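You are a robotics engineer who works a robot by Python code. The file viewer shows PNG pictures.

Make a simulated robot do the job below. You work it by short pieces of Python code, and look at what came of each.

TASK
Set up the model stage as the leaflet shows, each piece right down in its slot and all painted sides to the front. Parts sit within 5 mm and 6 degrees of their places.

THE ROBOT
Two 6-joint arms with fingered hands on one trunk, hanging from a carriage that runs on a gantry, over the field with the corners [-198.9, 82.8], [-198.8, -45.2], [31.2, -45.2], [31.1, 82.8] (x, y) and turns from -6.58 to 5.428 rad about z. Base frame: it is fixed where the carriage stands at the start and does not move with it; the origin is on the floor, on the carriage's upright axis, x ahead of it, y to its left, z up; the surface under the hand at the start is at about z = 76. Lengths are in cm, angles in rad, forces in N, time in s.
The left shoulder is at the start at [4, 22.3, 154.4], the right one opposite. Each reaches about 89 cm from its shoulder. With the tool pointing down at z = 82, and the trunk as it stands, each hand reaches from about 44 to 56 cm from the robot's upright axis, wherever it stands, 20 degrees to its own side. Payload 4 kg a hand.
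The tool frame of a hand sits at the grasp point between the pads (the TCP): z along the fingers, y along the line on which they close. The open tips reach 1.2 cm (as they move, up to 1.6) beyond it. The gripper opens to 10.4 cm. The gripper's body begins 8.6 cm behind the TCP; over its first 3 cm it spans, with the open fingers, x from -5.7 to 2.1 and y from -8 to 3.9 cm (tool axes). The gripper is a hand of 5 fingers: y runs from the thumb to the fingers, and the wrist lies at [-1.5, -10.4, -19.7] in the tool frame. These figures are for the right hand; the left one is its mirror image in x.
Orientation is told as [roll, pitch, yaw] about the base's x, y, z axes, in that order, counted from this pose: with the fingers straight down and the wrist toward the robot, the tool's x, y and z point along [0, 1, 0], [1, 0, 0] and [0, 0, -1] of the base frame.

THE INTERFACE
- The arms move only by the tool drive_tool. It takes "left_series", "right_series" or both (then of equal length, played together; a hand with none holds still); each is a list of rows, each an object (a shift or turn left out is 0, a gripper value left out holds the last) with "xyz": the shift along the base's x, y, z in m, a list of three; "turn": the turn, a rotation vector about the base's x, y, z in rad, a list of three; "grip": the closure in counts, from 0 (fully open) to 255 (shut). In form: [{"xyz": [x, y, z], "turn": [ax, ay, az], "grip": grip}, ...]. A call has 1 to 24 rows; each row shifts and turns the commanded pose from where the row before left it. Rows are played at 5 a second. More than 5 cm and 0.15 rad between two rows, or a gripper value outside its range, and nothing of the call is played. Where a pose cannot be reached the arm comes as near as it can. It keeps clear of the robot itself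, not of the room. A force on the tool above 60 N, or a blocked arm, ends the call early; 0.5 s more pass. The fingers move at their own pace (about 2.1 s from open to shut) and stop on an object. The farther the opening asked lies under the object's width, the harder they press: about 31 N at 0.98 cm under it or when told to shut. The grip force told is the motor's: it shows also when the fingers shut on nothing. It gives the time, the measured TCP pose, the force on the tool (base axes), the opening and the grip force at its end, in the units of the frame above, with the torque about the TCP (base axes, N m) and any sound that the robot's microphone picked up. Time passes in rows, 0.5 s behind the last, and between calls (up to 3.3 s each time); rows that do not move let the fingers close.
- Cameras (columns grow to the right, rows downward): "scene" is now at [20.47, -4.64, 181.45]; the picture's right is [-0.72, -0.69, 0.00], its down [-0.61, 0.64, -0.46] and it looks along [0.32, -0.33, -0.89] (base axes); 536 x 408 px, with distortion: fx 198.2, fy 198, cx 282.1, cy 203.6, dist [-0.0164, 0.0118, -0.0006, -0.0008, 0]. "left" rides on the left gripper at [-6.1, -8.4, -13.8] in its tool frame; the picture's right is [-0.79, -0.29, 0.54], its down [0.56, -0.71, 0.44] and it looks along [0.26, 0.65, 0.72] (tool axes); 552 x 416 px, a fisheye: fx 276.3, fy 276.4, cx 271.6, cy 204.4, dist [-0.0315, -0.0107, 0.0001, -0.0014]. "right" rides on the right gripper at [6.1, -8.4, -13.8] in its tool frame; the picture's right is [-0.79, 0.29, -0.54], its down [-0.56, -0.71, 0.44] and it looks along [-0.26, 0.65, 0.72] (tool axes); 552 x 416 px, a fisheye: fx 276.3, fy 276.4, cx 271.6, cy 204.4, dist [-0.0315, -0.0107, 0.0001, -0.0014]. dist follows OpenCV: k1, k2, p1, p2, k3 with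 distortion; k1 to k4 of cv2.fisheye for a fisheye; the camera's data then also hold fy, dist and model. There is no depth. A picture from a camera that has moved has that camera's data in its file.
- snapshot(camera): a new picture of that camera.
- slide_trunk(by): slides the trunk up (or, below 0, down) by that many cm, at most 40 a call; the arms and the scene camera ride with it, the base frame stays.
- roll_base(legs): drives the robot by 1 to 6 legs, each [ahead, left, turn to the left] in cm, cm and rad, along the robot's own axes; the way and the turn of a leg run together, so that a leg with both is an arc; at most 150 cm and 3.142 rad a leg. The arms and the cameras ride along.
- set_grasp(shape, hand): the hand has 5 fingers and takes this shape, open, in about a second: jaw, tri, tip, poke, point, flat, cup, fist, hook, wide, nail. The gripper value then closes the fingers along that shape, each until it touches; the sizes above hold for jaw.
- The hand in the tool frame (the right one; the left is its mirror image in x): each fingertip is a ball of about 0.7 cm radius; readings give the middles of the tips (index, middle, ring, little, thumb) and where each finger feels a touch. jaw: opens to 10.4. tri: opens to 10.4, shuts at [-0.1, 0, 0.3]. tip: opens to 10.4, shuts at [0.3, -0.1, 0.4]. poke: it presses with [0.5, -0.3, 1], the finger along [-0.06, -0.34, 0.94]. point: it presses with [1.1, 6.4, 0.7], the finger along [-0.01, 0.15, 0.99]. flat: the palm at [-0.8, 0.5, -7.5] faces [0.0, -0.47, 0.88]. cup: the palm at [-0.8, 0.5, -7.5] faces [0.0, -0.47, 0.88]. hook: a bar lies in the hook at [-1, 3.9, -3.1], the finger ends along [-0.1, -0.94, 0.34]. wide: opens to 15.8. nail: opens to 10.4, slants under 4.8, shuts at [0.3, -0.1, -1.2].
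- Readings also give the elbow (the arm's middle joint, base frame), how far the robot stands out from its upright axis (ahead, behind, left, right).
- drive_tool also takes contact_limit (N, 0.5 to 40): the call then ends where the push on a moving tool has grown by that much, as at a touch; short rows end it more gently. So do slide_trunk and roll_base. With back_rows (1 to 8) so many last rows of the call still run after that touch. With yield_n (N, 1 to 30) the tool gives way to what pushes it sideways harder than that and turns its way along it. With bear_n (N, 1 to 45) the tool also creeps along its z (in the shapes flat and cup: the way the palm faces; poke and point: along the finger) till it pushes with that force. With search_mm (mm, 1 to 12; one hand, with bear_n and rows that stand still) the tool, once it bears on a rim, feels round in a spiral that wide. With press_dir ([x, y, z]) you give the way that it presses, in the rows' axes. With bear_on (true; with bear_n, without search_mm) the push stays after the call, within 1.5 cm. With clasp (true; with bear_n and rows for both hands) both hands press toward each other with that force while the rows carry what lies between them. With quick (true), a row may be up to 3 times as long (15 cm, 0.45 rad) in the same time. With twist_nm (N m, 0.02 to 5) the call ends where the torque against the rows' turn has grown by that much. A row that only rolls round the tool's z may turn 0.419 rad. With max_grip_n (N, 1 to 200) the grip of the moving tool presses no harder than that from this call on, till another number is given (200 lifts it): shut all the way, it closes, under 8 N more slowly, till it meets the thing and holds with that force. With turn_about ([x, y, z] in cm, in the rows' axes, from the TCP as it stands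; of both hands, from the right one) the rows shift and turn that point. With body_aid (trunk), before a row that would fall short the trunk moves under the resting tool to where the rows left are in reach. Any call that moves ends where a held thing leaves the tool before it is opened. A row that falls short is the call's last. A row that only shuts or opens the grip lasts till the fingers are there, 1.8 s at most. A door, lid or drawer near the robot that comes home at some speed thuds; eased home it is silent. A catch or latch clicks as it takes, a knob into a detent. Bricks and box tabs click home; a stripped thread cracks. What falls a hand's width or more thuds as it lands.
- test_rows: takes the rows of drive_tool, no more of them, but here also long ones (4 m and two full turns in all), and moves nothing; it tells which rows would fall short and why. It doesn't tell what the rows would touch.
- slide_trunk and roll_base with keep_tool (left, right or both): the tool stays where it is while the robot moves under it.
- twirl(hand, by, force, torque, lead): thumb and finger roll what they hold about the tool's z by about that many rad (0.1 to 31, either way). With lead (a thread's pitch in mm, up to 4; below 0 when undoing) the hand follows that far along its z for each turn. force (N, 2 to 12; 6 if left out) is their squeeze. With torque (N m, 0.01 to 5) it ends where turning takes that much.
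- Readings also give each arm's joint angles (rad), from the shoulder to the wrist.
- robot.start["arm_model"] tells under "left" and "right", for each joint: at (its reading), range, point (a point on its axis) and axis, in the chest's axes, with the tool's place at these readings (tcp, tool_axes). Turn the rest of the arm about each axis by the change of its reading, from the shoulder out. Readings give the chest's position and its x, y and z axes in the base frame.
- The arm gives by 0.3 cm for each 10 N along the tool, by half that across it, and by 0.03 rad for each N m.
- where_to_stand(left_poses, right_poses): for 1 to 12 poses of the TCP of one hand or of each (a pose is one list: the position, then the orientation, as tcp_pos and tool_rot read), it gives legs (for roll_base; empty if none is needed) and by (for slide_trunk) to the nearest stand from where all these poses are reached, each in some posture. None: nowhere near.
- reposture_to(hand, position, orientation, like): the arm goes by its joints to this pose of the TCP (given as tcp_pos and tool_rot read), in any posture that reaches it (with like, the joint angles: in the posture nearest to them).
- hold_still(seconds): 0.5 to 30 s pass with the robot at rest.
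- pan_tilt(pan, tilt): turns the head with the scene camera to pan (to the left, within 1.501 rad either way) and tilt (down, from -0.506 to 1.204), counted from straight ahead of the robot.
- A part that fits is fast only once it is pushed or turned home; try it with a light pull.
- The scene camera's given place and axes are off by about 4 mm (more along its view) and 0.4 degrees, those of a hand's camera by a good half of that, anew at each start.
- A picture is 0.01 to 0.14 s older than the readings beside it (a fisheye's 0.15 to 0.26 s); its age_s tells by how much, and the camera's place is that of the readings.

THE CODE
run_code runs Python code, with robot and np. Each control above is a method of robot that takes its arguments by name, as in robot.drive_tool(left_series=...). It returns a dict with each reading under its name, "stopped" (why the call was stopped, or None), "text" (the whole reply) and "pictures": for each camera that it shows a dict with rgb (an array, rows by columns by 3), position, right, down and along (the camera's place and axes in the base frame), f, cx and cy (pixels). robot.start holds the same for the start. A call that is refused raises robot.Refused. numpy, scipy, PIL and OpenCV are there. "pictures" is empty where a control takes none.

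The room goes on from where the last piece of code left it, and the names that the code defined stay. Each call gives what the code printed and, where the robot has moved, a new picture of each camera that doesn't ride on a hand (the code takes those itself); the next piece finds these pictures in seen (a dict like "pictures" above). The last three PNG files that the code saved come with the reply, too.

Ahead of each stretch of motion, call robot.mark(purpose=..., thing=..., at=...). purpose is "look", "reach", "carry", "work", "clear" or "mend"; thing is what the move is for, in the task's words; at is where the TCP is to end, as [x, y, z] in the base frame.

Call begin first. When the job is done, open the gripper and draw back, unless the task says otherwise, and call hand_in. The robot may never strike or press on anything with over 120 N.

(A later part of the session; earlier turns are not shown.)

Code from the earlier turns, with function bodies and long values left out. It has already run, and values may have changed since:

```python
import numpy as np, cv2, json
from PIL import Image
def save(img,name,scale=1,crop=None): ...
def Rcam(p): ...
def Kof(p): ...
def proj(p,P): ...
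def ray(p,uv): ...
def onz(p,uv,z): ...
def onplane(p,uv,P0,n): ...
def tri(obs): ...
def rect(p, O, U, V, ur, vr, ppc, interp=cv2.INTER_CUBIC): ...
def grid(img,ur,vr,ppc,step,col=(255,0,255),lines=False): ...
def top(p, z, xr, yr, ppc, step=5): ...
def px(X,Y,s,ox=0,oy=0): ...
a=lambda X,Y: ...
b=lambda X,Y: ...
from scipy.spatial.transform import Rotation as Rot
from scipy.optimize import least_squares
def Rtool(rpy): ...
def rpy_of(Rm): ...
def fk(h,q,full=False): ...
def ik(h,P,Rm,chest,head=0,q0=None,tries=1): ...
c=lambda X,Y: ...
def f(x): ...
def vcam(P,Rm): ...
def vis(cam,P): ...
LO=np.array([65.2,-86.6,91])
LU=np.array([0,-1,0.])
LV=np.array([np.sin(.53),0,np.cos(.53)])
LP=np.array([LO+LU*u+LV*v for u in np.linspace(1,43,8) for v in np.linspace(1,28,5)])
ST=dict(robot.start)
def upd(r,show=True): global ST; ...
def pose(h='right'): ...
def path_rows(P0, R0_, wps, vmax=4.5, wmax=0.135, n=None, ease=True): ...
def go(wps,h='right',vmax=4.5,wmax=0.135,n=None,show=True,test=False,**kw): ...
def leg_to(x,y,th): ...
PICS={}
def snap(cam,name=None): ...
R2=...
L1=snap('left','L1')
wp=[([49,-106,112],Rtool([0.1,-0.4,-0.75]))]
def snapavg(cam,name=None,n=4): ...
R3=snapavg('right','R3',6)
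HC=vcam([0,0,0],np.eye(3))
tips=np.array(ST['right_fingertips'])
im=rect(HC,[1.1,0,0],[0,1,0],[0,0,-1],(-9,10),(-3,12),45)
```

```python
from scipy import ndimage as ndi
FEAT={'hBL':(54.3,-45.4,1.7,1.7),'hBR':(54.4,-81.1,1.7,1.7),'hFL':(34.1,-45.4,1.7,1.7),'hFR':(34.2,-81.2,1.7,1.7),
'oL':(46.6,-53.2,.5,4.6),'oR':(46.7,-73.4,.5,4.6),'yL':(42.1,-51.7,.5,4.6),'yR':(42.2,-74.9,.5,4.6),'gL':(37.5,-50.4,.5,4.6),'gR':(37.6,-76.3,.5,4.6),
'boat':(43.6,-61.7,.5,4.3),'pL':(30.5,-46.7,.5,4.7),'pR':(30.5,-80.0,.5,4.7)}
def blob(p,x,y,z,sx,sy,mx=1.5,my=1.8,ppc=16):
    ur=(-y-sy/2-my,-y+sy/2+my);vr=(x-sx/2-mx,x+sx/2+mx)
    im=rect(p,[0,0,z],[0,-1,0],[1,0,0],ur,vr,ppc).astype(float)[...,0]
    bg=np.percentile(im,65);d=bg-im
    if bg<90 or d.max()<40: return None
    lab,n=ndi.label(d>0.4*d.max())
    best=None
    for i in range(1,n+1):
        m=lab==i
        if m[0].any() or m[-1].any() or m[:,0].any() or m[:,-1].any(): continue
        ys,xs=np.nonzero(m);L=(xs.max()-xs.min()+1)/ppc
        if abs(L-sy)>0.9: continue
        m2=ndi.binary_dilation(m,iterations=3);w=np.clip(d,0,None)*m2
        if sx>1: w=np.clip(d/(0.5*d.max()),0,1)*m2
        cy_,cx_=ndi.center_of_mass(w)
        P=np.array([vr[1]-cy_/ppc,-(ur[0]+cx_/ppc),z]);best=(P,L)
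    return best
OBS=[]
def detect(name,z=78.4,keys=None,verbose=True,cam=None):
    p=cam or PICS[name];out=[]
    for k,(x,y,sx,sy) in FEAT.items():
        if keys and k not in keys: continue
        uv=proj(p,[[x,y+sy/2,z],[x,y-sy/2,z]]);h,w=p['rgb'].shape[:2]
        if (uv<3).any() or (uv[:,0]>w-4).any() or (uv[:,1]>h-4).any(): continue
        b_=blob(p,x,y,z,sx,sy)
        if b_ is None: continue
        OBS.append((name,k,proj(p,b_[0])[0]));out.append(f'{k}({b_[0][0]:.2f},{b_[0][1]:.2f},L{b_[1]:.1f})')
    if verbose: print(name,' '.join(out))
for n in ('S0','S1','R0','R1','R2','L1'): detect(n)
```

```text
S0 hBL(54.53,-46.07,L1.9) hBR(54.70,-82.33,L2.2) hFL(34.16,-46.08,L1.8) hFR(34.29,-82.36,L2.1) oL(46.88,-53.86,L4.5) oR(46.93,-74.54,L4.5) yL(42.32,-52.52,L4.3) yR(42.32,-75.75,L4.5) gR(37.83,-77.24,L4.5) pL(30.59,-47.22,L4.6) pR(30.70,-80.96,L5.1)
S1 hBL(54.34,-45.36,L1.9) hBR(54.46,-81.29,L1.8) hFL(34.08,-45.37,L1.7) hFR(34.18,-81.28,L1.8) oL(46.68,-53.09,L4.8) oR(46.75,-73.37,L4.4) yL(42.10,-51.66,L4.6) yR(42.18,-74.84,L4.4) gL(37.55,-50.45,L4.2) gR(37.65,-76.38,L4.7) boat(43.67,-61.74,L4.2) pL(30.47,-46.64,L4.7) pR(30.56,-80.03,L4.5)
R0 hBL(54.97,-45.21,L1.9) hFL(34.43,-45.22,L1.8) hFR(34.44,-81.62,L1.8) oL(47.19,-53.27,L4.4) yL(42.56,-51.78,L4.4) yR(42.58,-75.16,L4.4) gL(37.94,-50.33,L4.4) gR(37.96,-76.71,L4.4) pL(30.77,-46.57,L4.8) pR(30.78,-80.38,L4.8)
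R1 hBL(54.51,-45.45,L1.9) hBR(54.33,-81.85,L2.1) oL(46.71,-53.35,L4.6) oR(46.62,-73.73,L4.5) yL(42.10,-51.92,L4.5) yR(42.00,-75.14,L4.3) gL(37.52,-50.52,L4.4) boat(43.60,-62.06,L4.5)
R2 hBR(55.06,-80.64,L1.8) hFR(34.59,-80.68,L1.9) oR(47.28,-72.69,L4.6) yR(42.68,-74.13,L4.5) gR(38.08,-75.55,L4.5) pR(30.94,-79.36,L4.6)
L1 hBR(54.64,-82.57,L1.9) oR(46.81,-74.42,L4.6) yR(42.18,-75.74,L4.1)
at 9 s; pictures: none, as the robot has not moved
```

```python
def camof(name):
    p=PICS[name];return p.get('cam') or ('scene' if name[0]=='S' else 'right' if name[0]=='R' else 'left')
def corr(p,d,e=None):
    # d: mount offset in the camera's own axes (3 shift, 3 turn); e: extra world shift/turn for this picture
    Rc=Rcam(p);q=dict(p)
    pos=np.array(p['position'])+Rc.T@d[:3];Rn=Rot.from_rotvec(d[3:]).as_matrix().T@Rc
    if e is not None: pos=pos+e[:3];Rn=Rn@Rot.from_rotvec(e[3:]).as_matrix().T
    q.update(position=pos,right=Rn[0],down=Rn[1],along=Rn[2]);return q
CAL={c_:np.zeros(6) for c_ in('scene','right','left')};PE={};ZB=78.4
FREE={}  # extra free 3D points
def BA(sp=0.04,sr=0.0008,verbose=True):
    global ZB
    names=sorted({o[0] for o in OBS});keys=sorted({o[1] for o in OBS if o[1] in FEAT});fk_=sorted({o[1] for o in OBS if o[1] in FREE})
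    cams=['scene','right','left']
    x0=np.r_[np.concatenate([CAL[c_] for c_ in cams]),np.concatenate([PE.get(n,np.zeros(6)) for n in names]),ZB,np.concatenate([FEAT[k][:2] for k in keys]),np.concatenate([FREE[k] for k in fk_]) if fk_ else []]
    grp={n:[o for o in OBS if o[0]==n] for n in names}
    def unpack(x):
        cal={c_:x[6*i:6*i+6] for i,c_ in enumerate(cams)};i0=18
        pe={n:x[i0+6*i:i0+6*i+6] for i,n in enumerate(names)};i0+=6*len(names)
        z=x[i0];pts={k:np.r_[x[i0+1+2*i:i0+3+2*i],z] for i,k in enumerate(keys)};i0+=1+2*len(keys)
        pts.update({k:x[i0+3*i:i0+3*i+3] for i,k in enumerate(fk_)})
        return cal,pe,z,pts
    def f(x,rep=False):
        cal,pe,z,pts=unpack(x);r=[]
        for n in names:
            p=corr(PICS[n],cal[camof(n)],pe[n]);g=grp[n]
            e=proj(p,[pts[o[1]] for o in g])-np.array([o[2] for o in g])
            s=np.array([o[3] if len(o)>3 else (0.6 if o[1][0]=='h' else 0.25) for o in g])[:,None]
            if rep: print(n,'rms',np.sqrt((e**2).mean()).round(2),'pe',np.round(pe[n][:3],2),np.round(pe[n][3:]*1000,1))
            r.append((e/s).ravel());r.append(pe[n]/np.array([sp]*3+[sr]*3))
        for c_ in cams:
            k=1 if c_=='scene' else 0.6
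            r.append(cal[c_]/(k*np.array([.3,.3,.6,.005,.005,.005])))
        return np.concatenate(r)
    r=least_squares(f,x0,loss='soft_l1',x_scale='jac')
    cal,pe,z,pts=unpack(r.x);CAL.update(cal);PE.update(pe);ZB=z
    for k in keys: FEAT[k]=(pts[k][0],pts[k][1])+tuple(FEAT[k][2:])
    for k in fk_: FREE[k]=pts[k]
    C=np.linalg.inv(r.jac.T@r.jac);sd=np.sqrt(np.diag(C))
    if verbose:
        f(r.x,True)
        for i,c_ in enumerate(cams): print(c_,np.round(cal[c_][:3],2),np.round(cal[c_][3:]*1000,1),'sd',np.round(sd[6*i:6*i+3],2),np.round(sd[6*i+3:6*i+6]*1000,1))
        i0=18+6*len(names);print('z',round(z,2),'sd',sd[i0:i0+3])
        print({k:(round(float(pts[k][0]),2),round(float(pts[k][1]),2)) for k in keys})
        for k in fk_: print(k,pts[k])
def cp(p):
    if isinstance(p,str): return corr(PICS[p],CAL[camof(p)],PE.get(p))
    return corr(p,CAL[p['cam']])
BA(sp=0.06,sr=0.0015)
```

```text
L1 rms 0.13 pe [-0.    0.01 -0.01] [0.4 0.1 0.2]
R0 rms 0.13 pe [-0.01 -0.04 -0.  ] [-0.3  0.3 -0.9]
R1 rms 0.11 pe [0.01 0.02 0.01] [-0.1 -0.4  0.9]
R2 rms 0.12 pe [-0.01  0.01 -0.  ] [0.2 0.3 0. ]
S0 rms 0.1 pe [-0.    0.   -0.01] [0.5 0.2 0.1]
S1 rms 0.11 pe [ 0.   -0.    0.01] [-0.1 -0.2 -0.3]
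scene [ 0.02 -0.06  0.09] [-3.  -0.5  3.2] sd [0.26 0.27 0.33] [3.  2.6 2.7]
right [ 0.11  0.06 -0.16] [-0.9  0.4 -1. ] sd [0.18 0.16 0.29] [2.5 2.3 1.8]
left [-0.01  0.09 -0.19] [-1.7  0.4  1.1] sd [0.17 0.19 0.28] [3.4 2.8 3. ]
z 79.57 sd [0.31 0.25 0.22]
{'boat': (43.32, -61.52), 'gL': (37.35, -50.19), 'gR': (37.33, -75.87), 'hBL': (53.97, -45.21), 'hBR': (53.89, -80.88), 'hFL': (33.9, -45.17), 'hFR': (33.9, -80.81), 'oL': (46.35, -52.99), 'oR': (46.3, -73.04), 'pL': (30.33, -46.47), 'pR': (30.33, -79.54), 'yL': (41.84, -51.57), 'yR': (41.81, -74.39)}
at 9 s; pictures: none, as the robot has not moved
```

```python
Image.fromarray(top(cp('R0'),79.5,(26,62),(-46,6),26,2)).save('a.png')
Image.fromarray(top(cp('R1'),79.5,(26,62),(-46,6),26,2)).save('b.png')
Image.fromarray(np.hstack([top(cp('S1'),76.5,(22,72),(-70,-40),16,5),top(cp('R1'),76.5,(22,72),(-70,-40),16,5),top(cp('S0'),76.5,(22,72),(-70,-40),16,5)])).save('c.png')
```

```text
at 9 s; pictures: a.png, b.png, c.png
```

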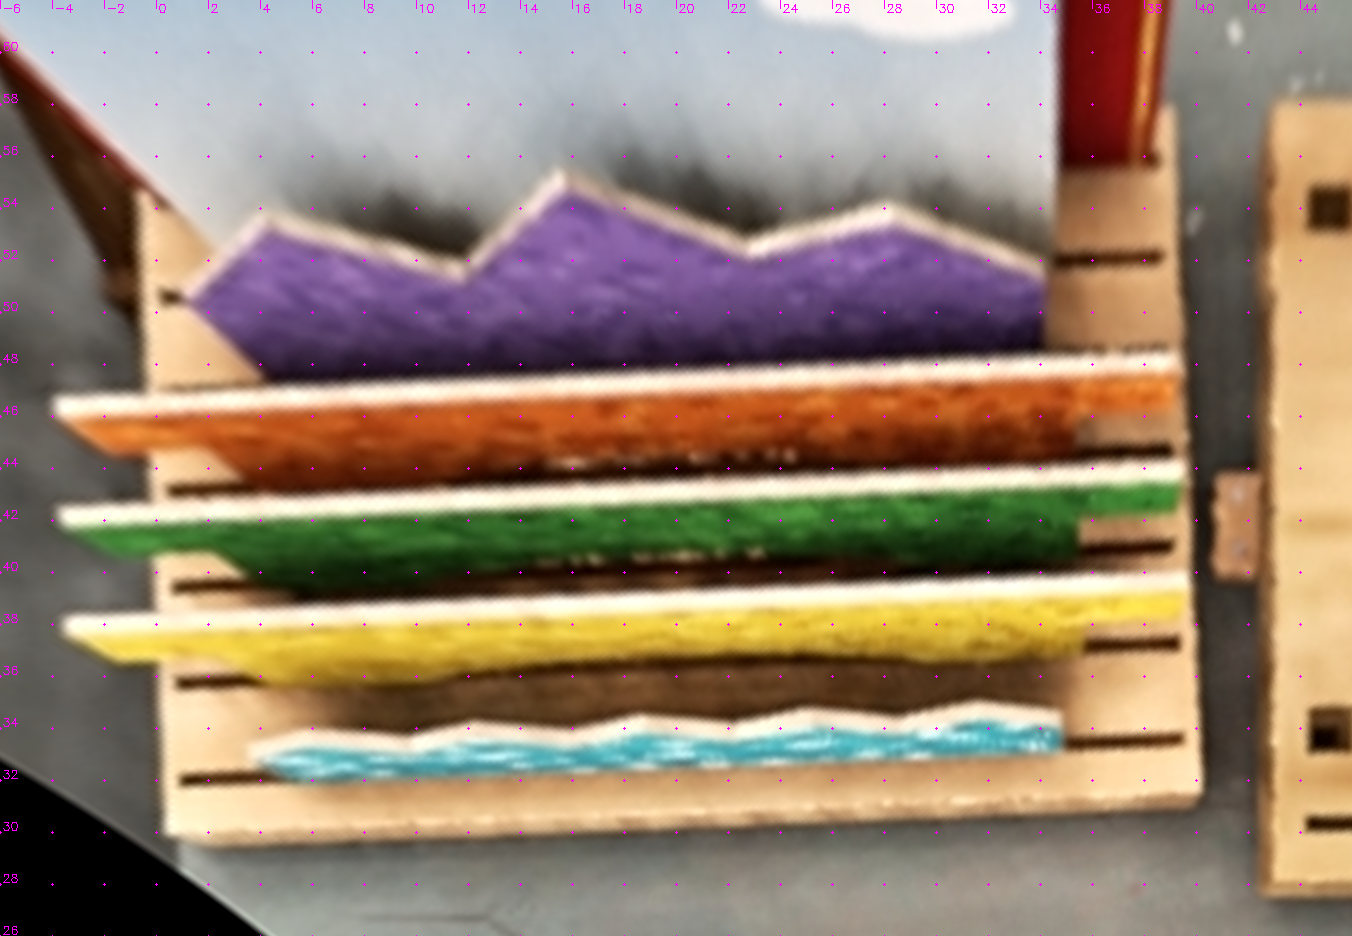

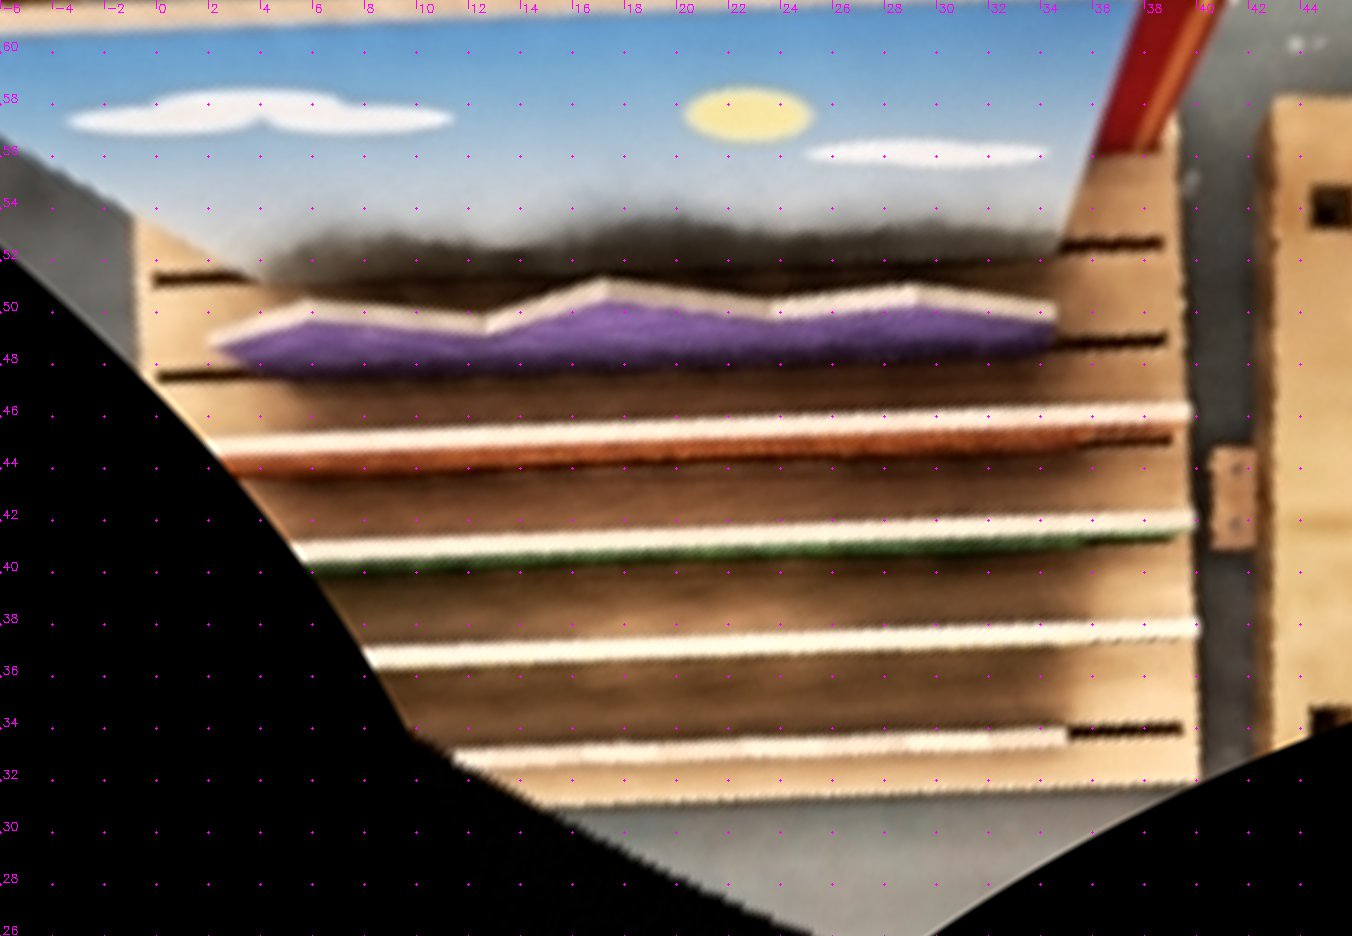

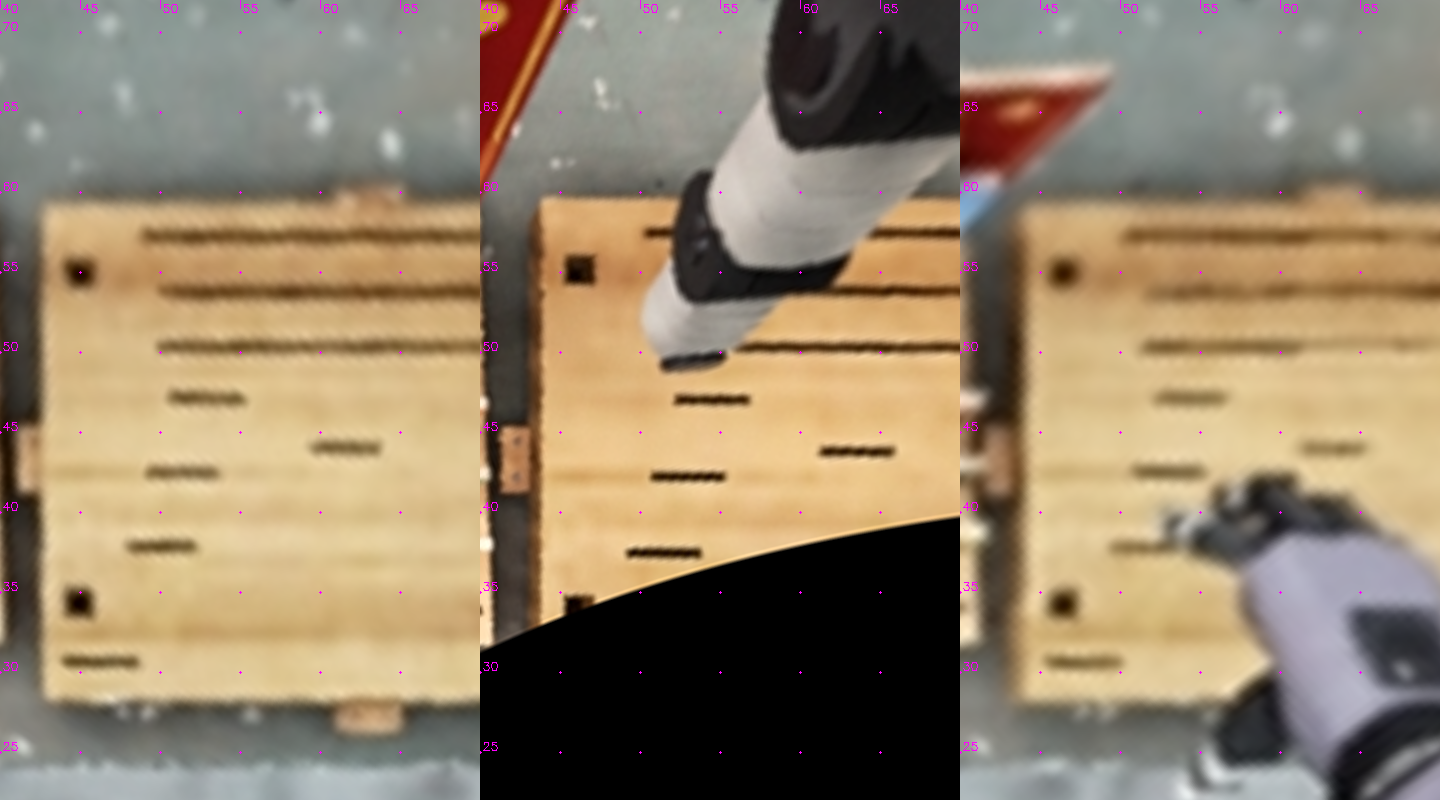

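```python
def tp(name,X,Y,z,xr,yr,ppc):
    p=cp(name);P=[xr[1]-Y/ppc,yr[1]-X/ppc,z];return (p,proj(p,P)[0])
A_=lambda n,X,Y:tp(n,X,Y,79.5,(26,62),(-46,6),26)
for k,u,v in [('skyslot R',(1161,257),(1163,243)),('wave R',(1183,739),(1183,729)),('orange R',(1171,449),(1172,440)),('skyslot L',(162,297),(153,280)),
   ('peak',(563,176),(606,288)),('orange TR',(1178,362),(1189,411)),('green TR',(1183,469),(1193,519)),('yellow TR',(1187,580),(1198,627))]:
    print(k,*tri([A_('R0',*u),A_('R1',*v)]))
B_=lambda n,X,Y:tp(n,X,Y,76.5,(22,72),(-70,-40),16)
print('spot',tri([B_('S1',123,96),B_('R1',601-480,92),B_('S0',1085-960,93)]))
print('spot',tri([B_('S1',36,131),B_('R1',515-480,131),B_('S0',996-960,133)][:2]))
for k,u,v in [('sky TR',b(509,219),b(373,536)),('sky TL',b(198,38),b(20,296)),('prosc TR',b(594,197),b(471,497))]:
    print(k,*tri([(cp('R0'),u),(cp('R1'),v)]))
print('prosc TL',tri([(cp('S0'),a(117,1053)),(cp('R1'),b(22,203)),(cp('S1'),b(161,682))]))
```

```text
skyslot R [ 53.08 -38.88  78.28] [array([0.4, 0.2]), array([-0.4, -0.2])]
wave R [ 33.93 -39.67  78.47] [array([0.2, 0.1]), array([-0.2, -0.1])]
orange R [ 45.25 -39.19  78.65] [array([0.3, 0.2]), array([-0.2, -0.2])]
skyslot L [51.69  0.99 78.02] [array([ 0. , -0.1]), array([0. , 0.1])]
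peak [ 48.47 -19.22  87.37] [array([0.2, 0.1]), array([-0.2, -0.1])]
orange TR [ 45.36 -38.87  83.46] [array([0.2, 0.1]), array([-0.2, -0.1])]
green TR [ 41.52 -38.99  83.65] [array([0.1, 0.1]), array([-0. , -0.1])]
yellow TR [ 37.71 -39.16  83.59] [array([0.2, 0.1]), array([-0.2, -0.1])]
spot (array([ 66.08, -47.65,  76.63]), [array([-0.2, -0.2]), array([0.4, 0.6]), array([-0.1,  0.2])])
spot (array([ 63.92, -42.23,  76.29]), [array([ 0., -0.]), array([-0.,  0.])])
sky TR [ 52.15 -34.5   98.91] [array([0.3, 0.2]), array([-0.4, -0.2])]
sky TL [51.5  -3.17 97.92] [array([1. , 0.6]), array([-1.1, -0.6])]
prosc TR [ 55.81 -38.4  102.61] [array([0.7, 0.3]), array([-0.9, -0.3])]
prosc TL (array([ 54.27,   0.16, 102.66]), [array([0.1, 0. ]), array([-0.4,  0.4]), array([-0.2, -0.3])])
at 9 s; pictures: none, as the robot has not moved
```

```python
RY=0.037
RU=np.array([np.sin(RY),-np.cos(RY),0]);RN=np.array([np.cos(RY),np.sin(RY),0])
RO=np.array([33.93,-39.67,0])-RU*19.9  # middle of the wave slot
def rackO(i): return RO+RN*3.83*i
print([rackO(i) for i in range(7)])
def face(p,O,U,ur,vr,ppc,step=2): return grid(rect(p,O,U,[0,0,1],ur,vr,ppc),ur,vr,ppc,step)
ims=[face(cp('R0'),rackO(i)-RN*0.25,RU,(-22,22),vr,30) for i,vr in [(4,(77,90)),(3,(77,86)),(1,(77,86)),(0,(77,84))]]
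Image.fromarray(np.vstack(ims)).save('a.png')
Image.fromarray(face(cp('R0'),rackO(5)-RN*0.25,RU,(-22,22),(77,106),28)).save('b.png')
Image.fromarray(face(cp('R1'),rackO(5)-RN*0.25,RU,(-22,22),(77,106),28)).save('c.png')
```

```text
[array([ 33.19, -19.78,   0.  ]), array([ 37.02, -19.64,   0.  ]), array([ 40.85, -19.5 ,   0.  ]), array([ 44.68, -19.36,   0.  ]), array([ 48.5 , -19.22,   0.  ]), array([ 52.33, -19.08,   0.  ]), array([ 56.16, -18.93,   0.  ])]
at 9 s; pictures: a.png, b.png, c.png
```

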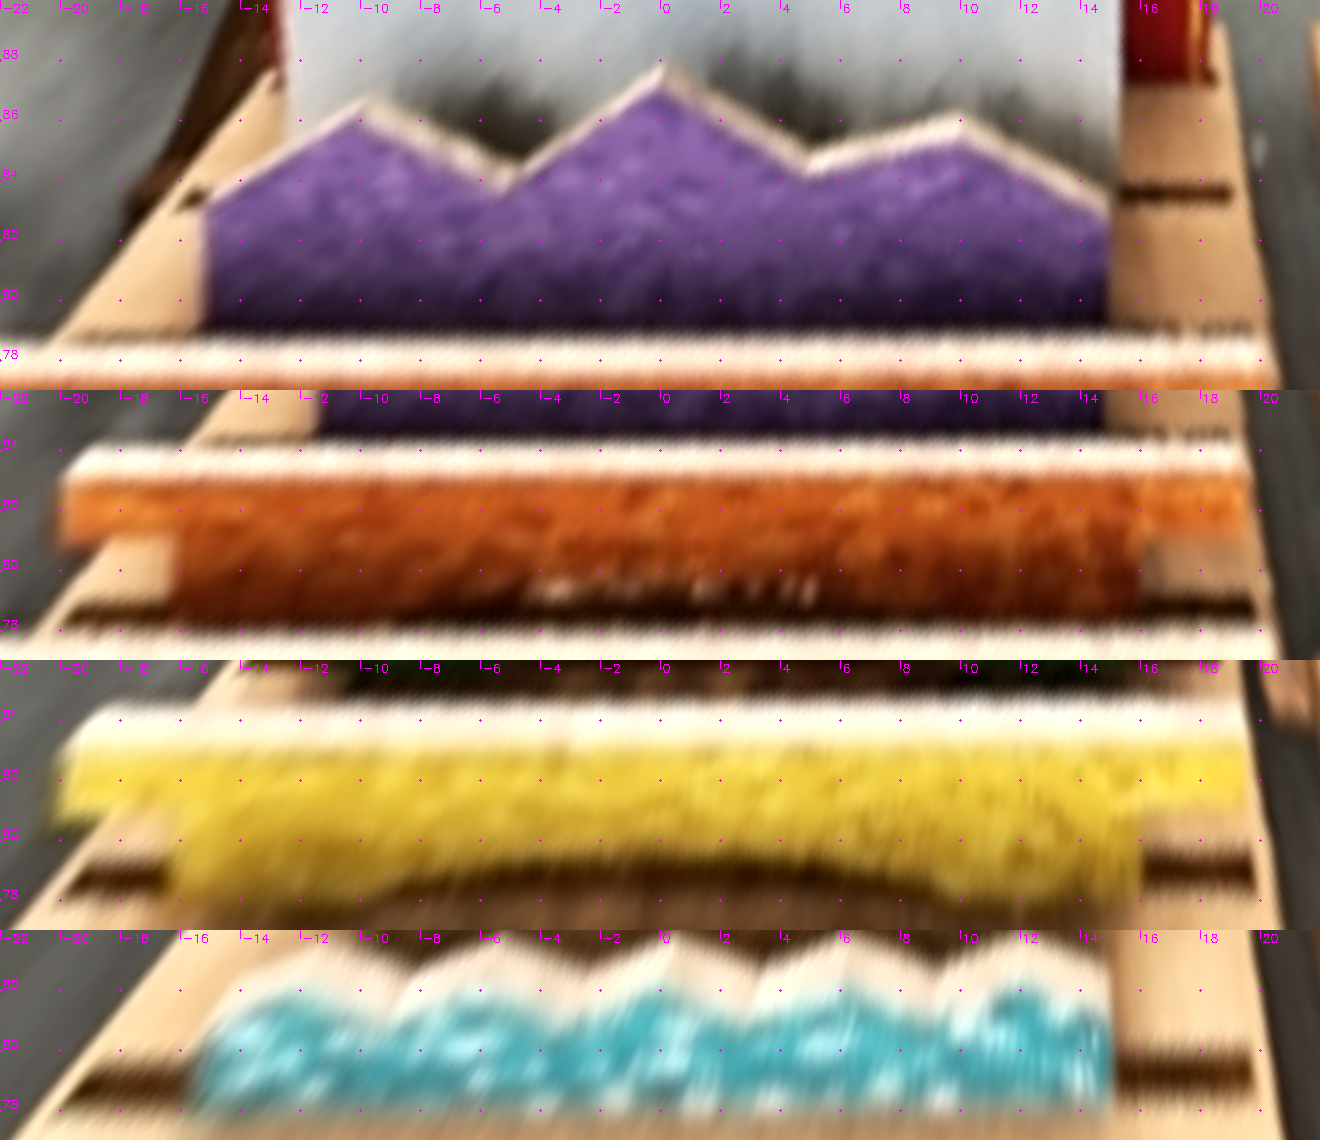

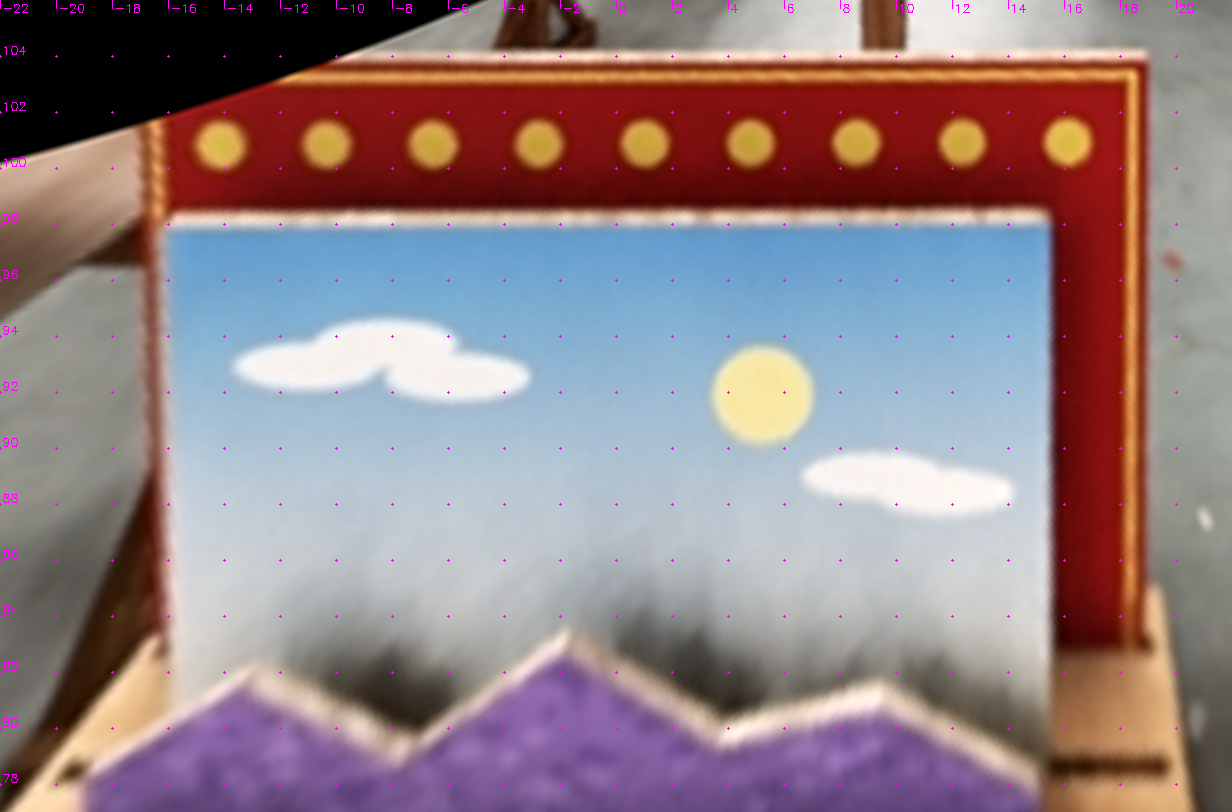

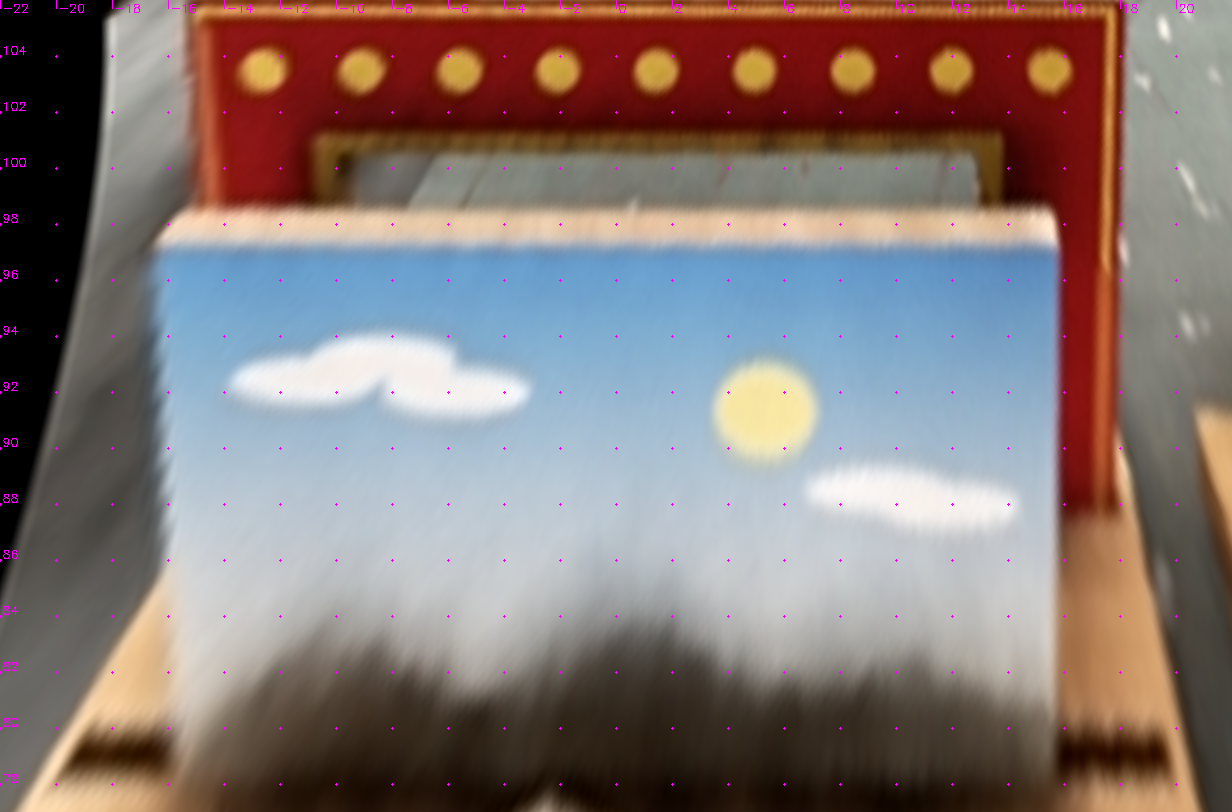

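```python
L2=snapavg('left','L2')
save(L2['rgb'],'a.png',2)
def sideview(p,x=0,ppc=30,ur=(-16,12),vr=(-4,24)):
    P,Rm=pose();return grid(rect(p,P+Rm[:,0]*x,Rm[:,1],-Rm[:,2],ur,vr,ppc),ur,vr,ppc,2)
P,Rm=pose();print(Rm.T@(cp(L2)['position']-P))
Image.fromarray(sideview(cp(L2),1.0)).save('b.png')
```

```text
[ 44.   -49.59 -32.6 ]
at 9 s; pictures: a.png, b.png
```

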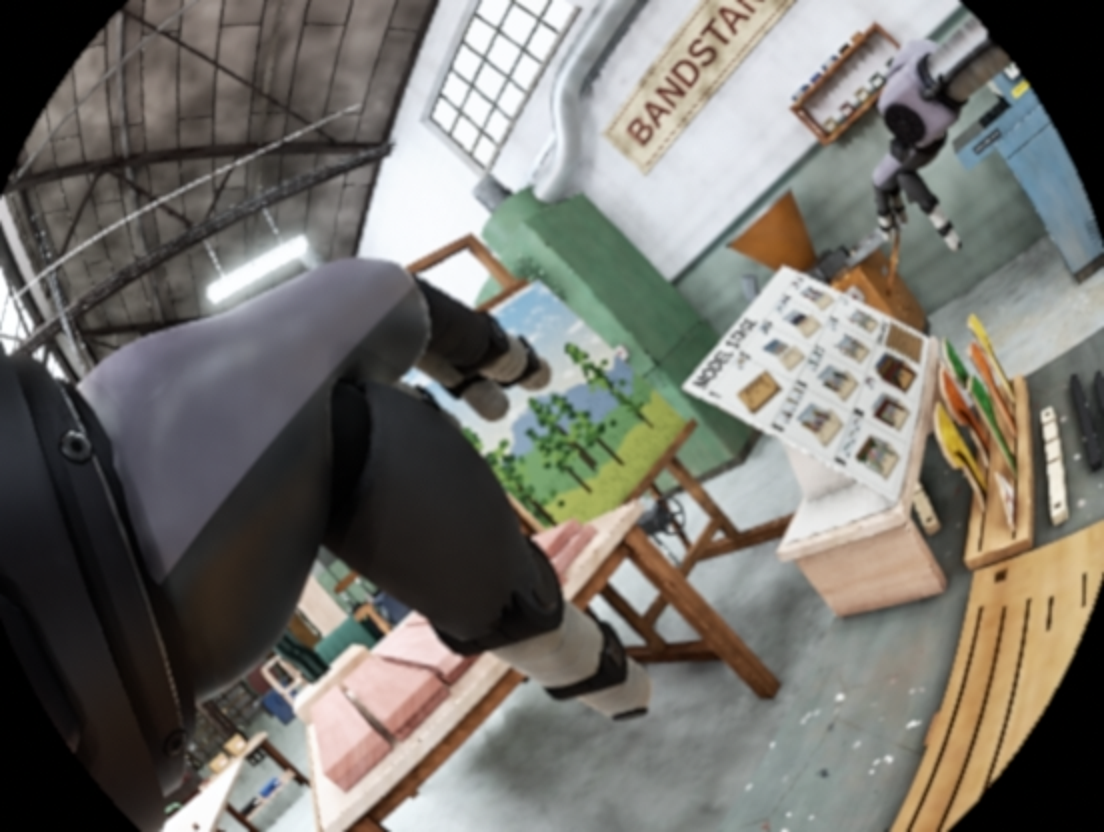

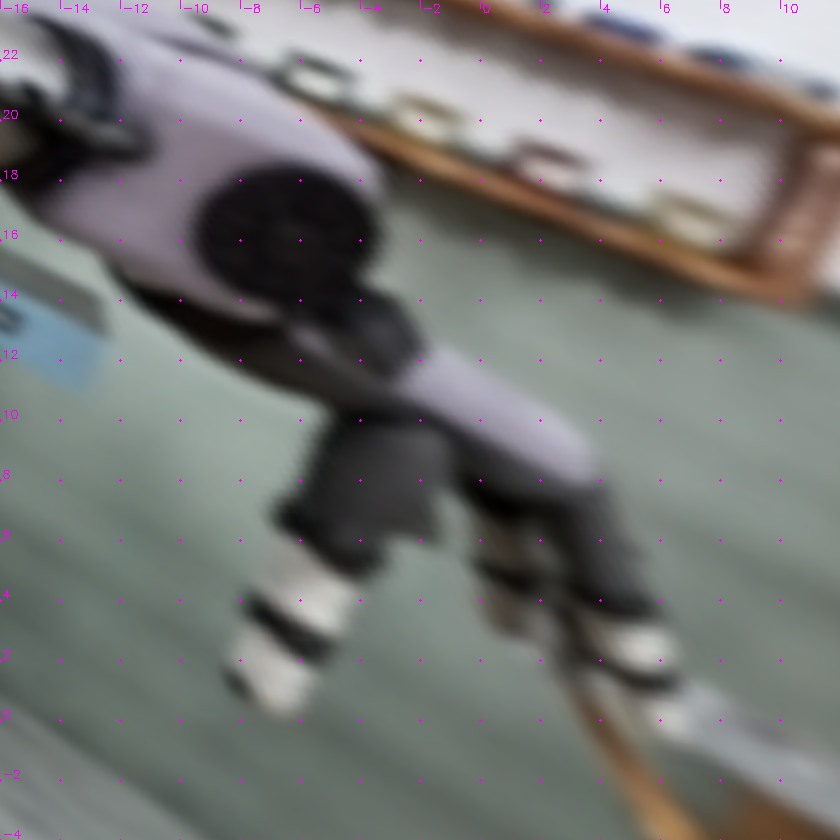

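```python
LEAN=-0.22
for cx,cz in [(-4,154.4),(-4,148),(-8,146),(-10,142)]:
  print('chest',cx,cz)
  for n,P,cy in [('sky pick',[51.8,-19,97],2),('sky up',[51.8,-19,106],2),('sky',[56.3,-63,98],-44),('mount',[52.9,-63,87],-44),('wave pick',[33.2,-20,81],2),('wave',[49.5,-63,82],-44),('oL',[46.3,-53,93],-34),('gL',[37.3,-50,93],-30),('gR',[37.3,-76,93],-44),('prosc',[30.3,-63,104],-44)]:
    q,e,m=ik('right',P,Rtool([0,LEAN,0]),[cx,cy,cz])
    print('  ',n,q,round(e,2),round(m,2))
```

```text
chest -4 154.4
   sky pick [ 0.11 -0.13  0.    1.32 -0.18 -0.57  0.06] 0.0 0.27
   sky up [ 0.1  -0.17  0.    1.63 -0.16 -0.87 -0.01] 0.0 0.23
   sky [ 0.25 -0.16  0.    1.15 -0.26 -0.55  0.13] 0.0 0.24
   mount [ 0.31  0.05  0.    0.6  -2.47  0.06  2.5 ] 0.22 0.39
   wave pick [-0.19 -0.08  0.    1.06 -0.09 -0.02  0.03] 1.15 0.32
   wave [ 0.59 -0.11  0.    0.03  0.42  0.27 -0.44] 0.17 0.0
   oL [-0.02 -0.18  0.    1.32 -0.27 -0.44  0.11] 0.0 0.22
   gL [-0.27 -0.19  0.    1.58 -0.19 -0.44 -0.  ] 0.0 0.21
   gR [-0.27  0.13  0.    1.59  0.13 -0.45  0.01] 0.0 0.54
   prosc [-0.53 -0.39  0.    2.13 -0.1  -0.73 -0.31] 0.0 0.01
chest -4 148
   sky pick [ 0.1  -0.16  0.    1.55 -0.16 -0.78  0.  ] 0.0 0.24
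   sky up [ 0.14 -0.2   0.    1.8  -0.17 -1.07 -0.05] 0.0 0.2
   sky [ 0.23 -0.19  0.    1.4  -0.22 -0.77  0.05] 0.0 0.21
   mount [ 0.18 -0.15  0.    1.08 -0.31 -0.41  0.18] 0.0 0.25
   wave pick [-0.31 -0.12  0.    1.4  -0.21 -0.22  0.09] 0.0 0.28
   wave [ 0.15 -0.14  0.    0.91 -0.51 -0.21  0.41] 0.0 0.27
   oL [-0.06 -0.22  0.    1.58 -0.22 -0.66 -0.  ] 0.0 0.18
   gL [-0.31 -0.24  0.    1.83 -0.15 -0.65 -0.1 ] 0.0 0.16
   gR [-0.33  0.17  0.    1.83  0.1  -0.63  0.07] 0.0 0.57
   prosc [-0.5  -0.4   0.    2.33 -0.07 -0.96 -0.35] 1.4 0.0
chest -8 146
   sky pick [ 0.21 -0.15  0.    1.47 -0.16 -0.82  0.02] 0.0 0.25
   sky up [ 0.26 -0.18  0.    1.7  -0.17 -1.1  -0.03] 0.0 0.22
   sky [ 0.35 -0.18  0.    1.29 -0.22 -0.78  0.07] 0.0 0.23
   mount [ 0.3  -0.15  0.    0.99 -0.3  -0.44  0.19] 0.0 0.25
   wave pick [-0.24 -0.12  0.    1.42 -0.17 -0.32  0.06] 0.0 0.28
   wave [ 0.25 -0.13  0.    0.85 -0.45 -0.26  0.36] 0.0 0.27
   oL [ 0.05 -0.21  0.    1.53 -0.22 -0.72  0.01] 0.0 0.19
   gL [-0.2  -0.24  0.    1.8  -0.17 -0.73 -0.08] 0.0 0.17
   gR [-0.22  0.16  0.    1.81  0.12 -0.72  0.06] 0.0 0.57
   prosc [-0.36 -0.4   0.    2.3  -0.13 -1.06 -0.31] 1.2 0.0
chest -10 142
   sky pick [ 0.28 -0.15  0.    1.5  -0.16 -0.92  0.01] 0.0 0.25
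   sky up [ 0.36 -0.18  0.    1.7  -0.17 -1.19 -0.02] 0.0 0.22
   sky [ 0.42 -0.18  0.    1.31 -0.21 -0.88  0.06] 0.0 0.22
   mount [ 0.33 -0.16  0.    1.09 -0.25 -0.56  0.14] 0.0 0.25
   wave pick [-0.22 -0.13  0.    1.56 -0.14 -0.47  0.  ] 0.0 0.27
   wave [ 0.26 -0.15  0.    1.01 -0.31 -0.42  0.2 ] 0.0 0.25
   oL [ 0.11 -0.22  0.    1.59 -0.22 -0.83 -0.  ] 0.0 0.18
   gL [-0.14 -0.25  0.    1.88 -0.18 -0.86 -0.1 ] 0.0 0.15
   gR [-0.16  0.18  0.    1.88  0.12 -0.85  0.07] 0.0 0.58
   prosc [-0.24 -0.4   0.    2.34 -0.16 -1.23 -0.3 ] 1.59 0.0
at 9 s; pictures: none, as the robot has not moved
```

```python
def chest():
    ax=np.array(ST['chest axes']);return np.array(ST['chest position']),np.arctan2(ax[0][1],ax[0][0])
def rel2base(P,rpy):
    c_,h=chest();Rz=Rot.from_euler('z',h).as_matrix()
    return np.r_[c_[:2],0]+Rz@np.array(P,float),Rz@Rtool(rpy)
robot.mark(purpose='reach',thing='sky backdrop',at=[51.8,-19.2,97.1])
r=upd(robot.set_grasp(shape='tri',hand='right'));print(ST['right_fingertips'])
P,Rm=rel2base([57,-22,119],[0,LEAN,0])
go([(P,Rm,195)],test=True)
r=go([(P,Rm,195)]);print(ST['right_fingertips'])
L3=snapavg('left','L3');R4=snapavg('right','R4')
P,Rm=pose();print(Rm.T@(cp(L3)['position']-P))
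save(L3['rgb'],'a.png',2);save(R4['rgb'],'c.png',2)
Image.fromarray(sideview(cp(L3),0.5)).save('b.png')
```

```text
t 10.2 stopped None | R [49.08, -105.88, 112.13] [0.097, -0.401, -0.748] F [0.2, 0.1, -0.6] T [-0.04, -0.03, 0.0] w 10.41 gf 0.0 | base [0.27, -44.03, -0.584]
[[1.14, 5.84, 0.24], [-1.06, 5.87, 0.44], [-2.59, -0.76, -5.16], [-4.22, -1.08, -5.59], [0.05, -5.93, 0.19]]
6 every row is in reach
right fingertips at the last pose, as now bent (base frame): [[41.2, -96.3, 119.9], [40.2, -98.1, 119.8], [32.8, -95.1, 123.7], [31.6, -96.2, 124.1], [31.1, -90.9, 117.4]]
t 12.0 stopped None | R [35.88, -94.12, 118.83] [0.002, -0.222, -0.589] F [0.3, -0.8, -0.1] T [0.01, -0.02, 0.0] w 2.5 gf 0.0 | base [0.27, -44.03, -0.584]
   extra {"right joints allow a turn about the tool's z of": [0.0, -1.745]}
[[0.66, 1.89, 0.45], [-0.98, 1.83, 0.35], [-2.59, -0.74, -5.49], [-4.2, -0.99, -6.2], [-0.07, -2.07, 0.32]]
[ 47.   -32.55 -15.28]
at 12 s; pictures: scene, a.png, c.png, b.png
```

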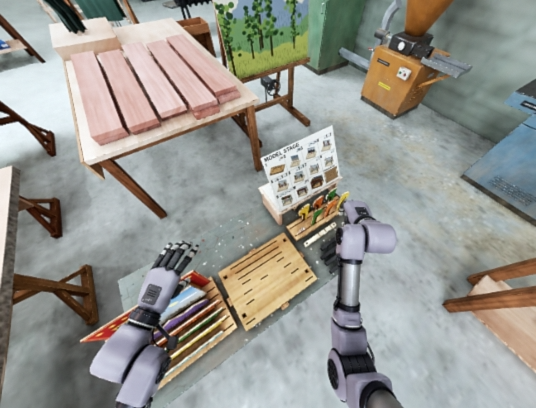

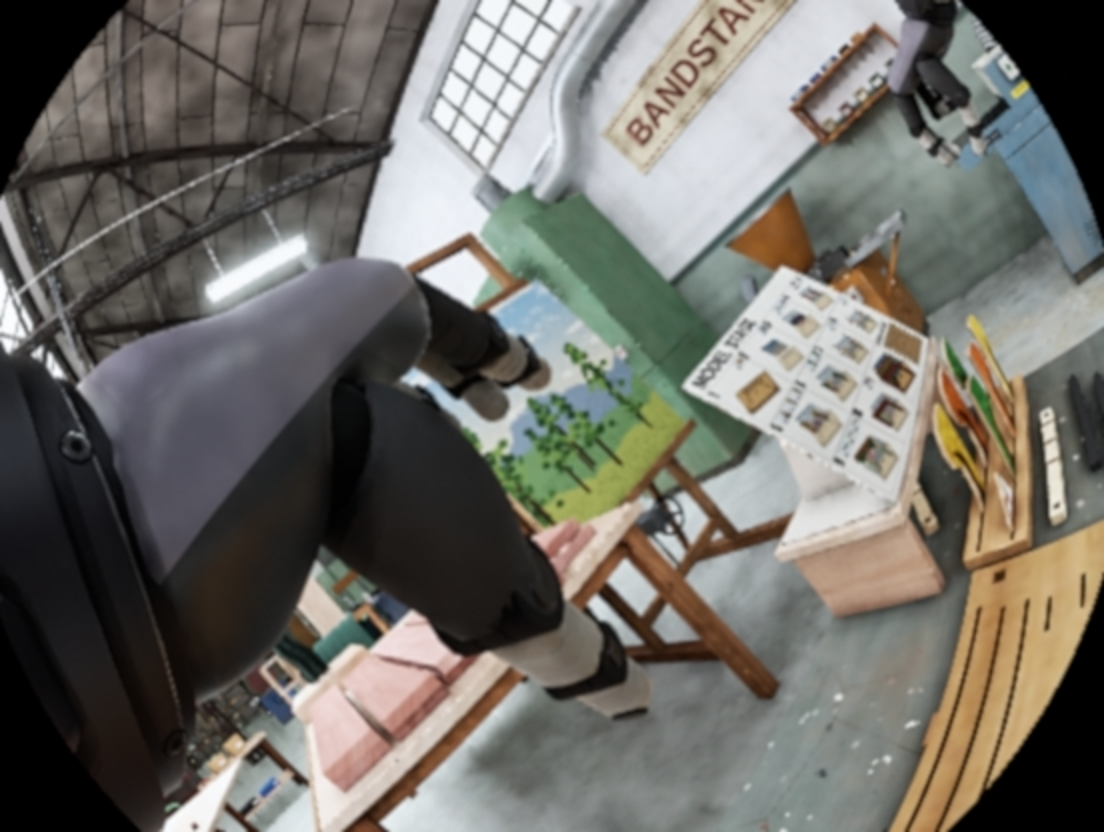

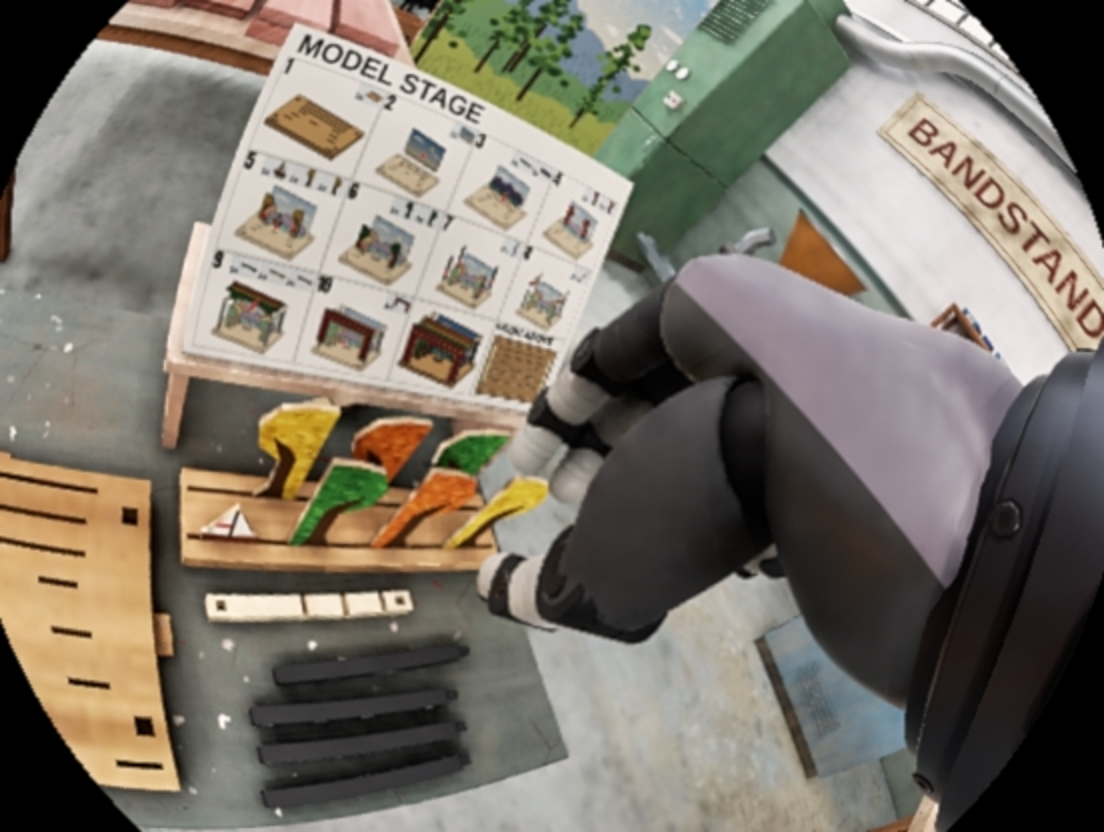

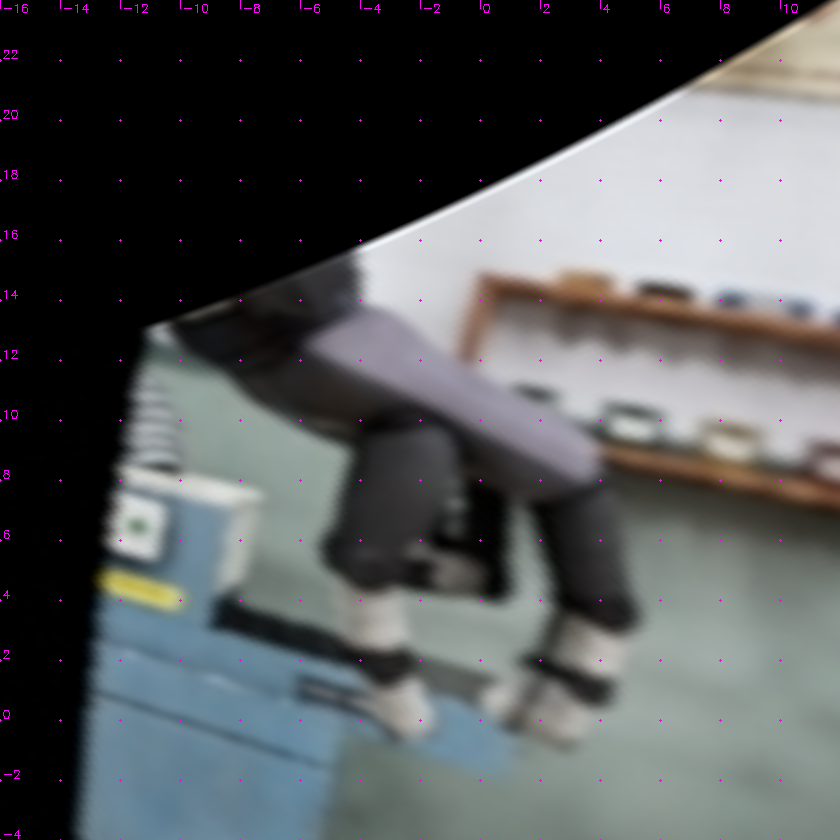

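```python
c_,h=chest();P,Rm=pose()
print(ST['stands out'],(P[:2]-c_[:2])@[np.cos(h),np.sin(h)],(P[:2]-np.array(ST['robot x, y, heading'][:2]))@[np.cos(h),np.sin(h)])
detect('R4',ZB)
def lin(x): return (x/255.)**2.2
for n,k in [('R1','yL'),('R1','oL'),('R0','gL'),('R0','pL'),('R4','gR'),('R4','yR'),('R2','pR')]:
    x,y=FEAT[k][:2];im=rect(cp(n),[x,y,ZB],[0,-1,0],[1,0,0],(-1.2,1.2),(-1.2,1.2),40).astype(float)[...,0].mean(1)
    bg=np.mean(np.r_[im[:10],im[-10:]]);print(n,k,'bg',round(bg),'min',round(im.min()),'eq width',round(((bg-im)/bg).sum()/40,3),'lin',round(((lin(bg)-lin(im))/lin(bg)).sum()/40,3),'fwhm',(im<(bg+im.min())/2).sum()/40)
ims=[face(cp(n),rackO(6)-RN*d,RU,(-22,22),(94,106),28) for n,d in [('R0',0.25),('R1',0.25),('R0',1.2),('R1',1.2)]]
Image.fromarray(np.vstack(ims)).save('a.png')
```

```text
[62.1, 19.7, 42.7, 28.8] 57.131260209931426 57.35321635680616
R4 hBR(53.85,-80.77,L1.8) hFR(33.91,-80.73,L1.8) oR(46.31,-72.99,L4.4) yR(41.82,-74.35,L4.3) gR(37.33,-75.76,L4.3) pR(30.35,-79.45,L4.6)
R1 yL bg 237 min 45 eq width 0.416 lin 0.601 fwhm 0.525
R1 oL bg 231 min 55 eq width 0.404 lin 0.597 fwhm 0.55
R0 gL bg 243 min 71 eq width 0.361 lin 0.544 fwhm 0.525
R0 pL bg 234 min 46 eq width 0.406 lin 0.566 fwhm 0.525
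R4 gR bg 215 min 28 eq width 0.427 lin 0.593 fwhm 0.5
R4 yR bg 222 min 50 eq width 0.399 lin 0.575 fwhm 0.525
R2 pR bg 230 min 57 eq width 0.378 lin 0.547 fwhm 0.525
at 12 s; pictures: a.png
```

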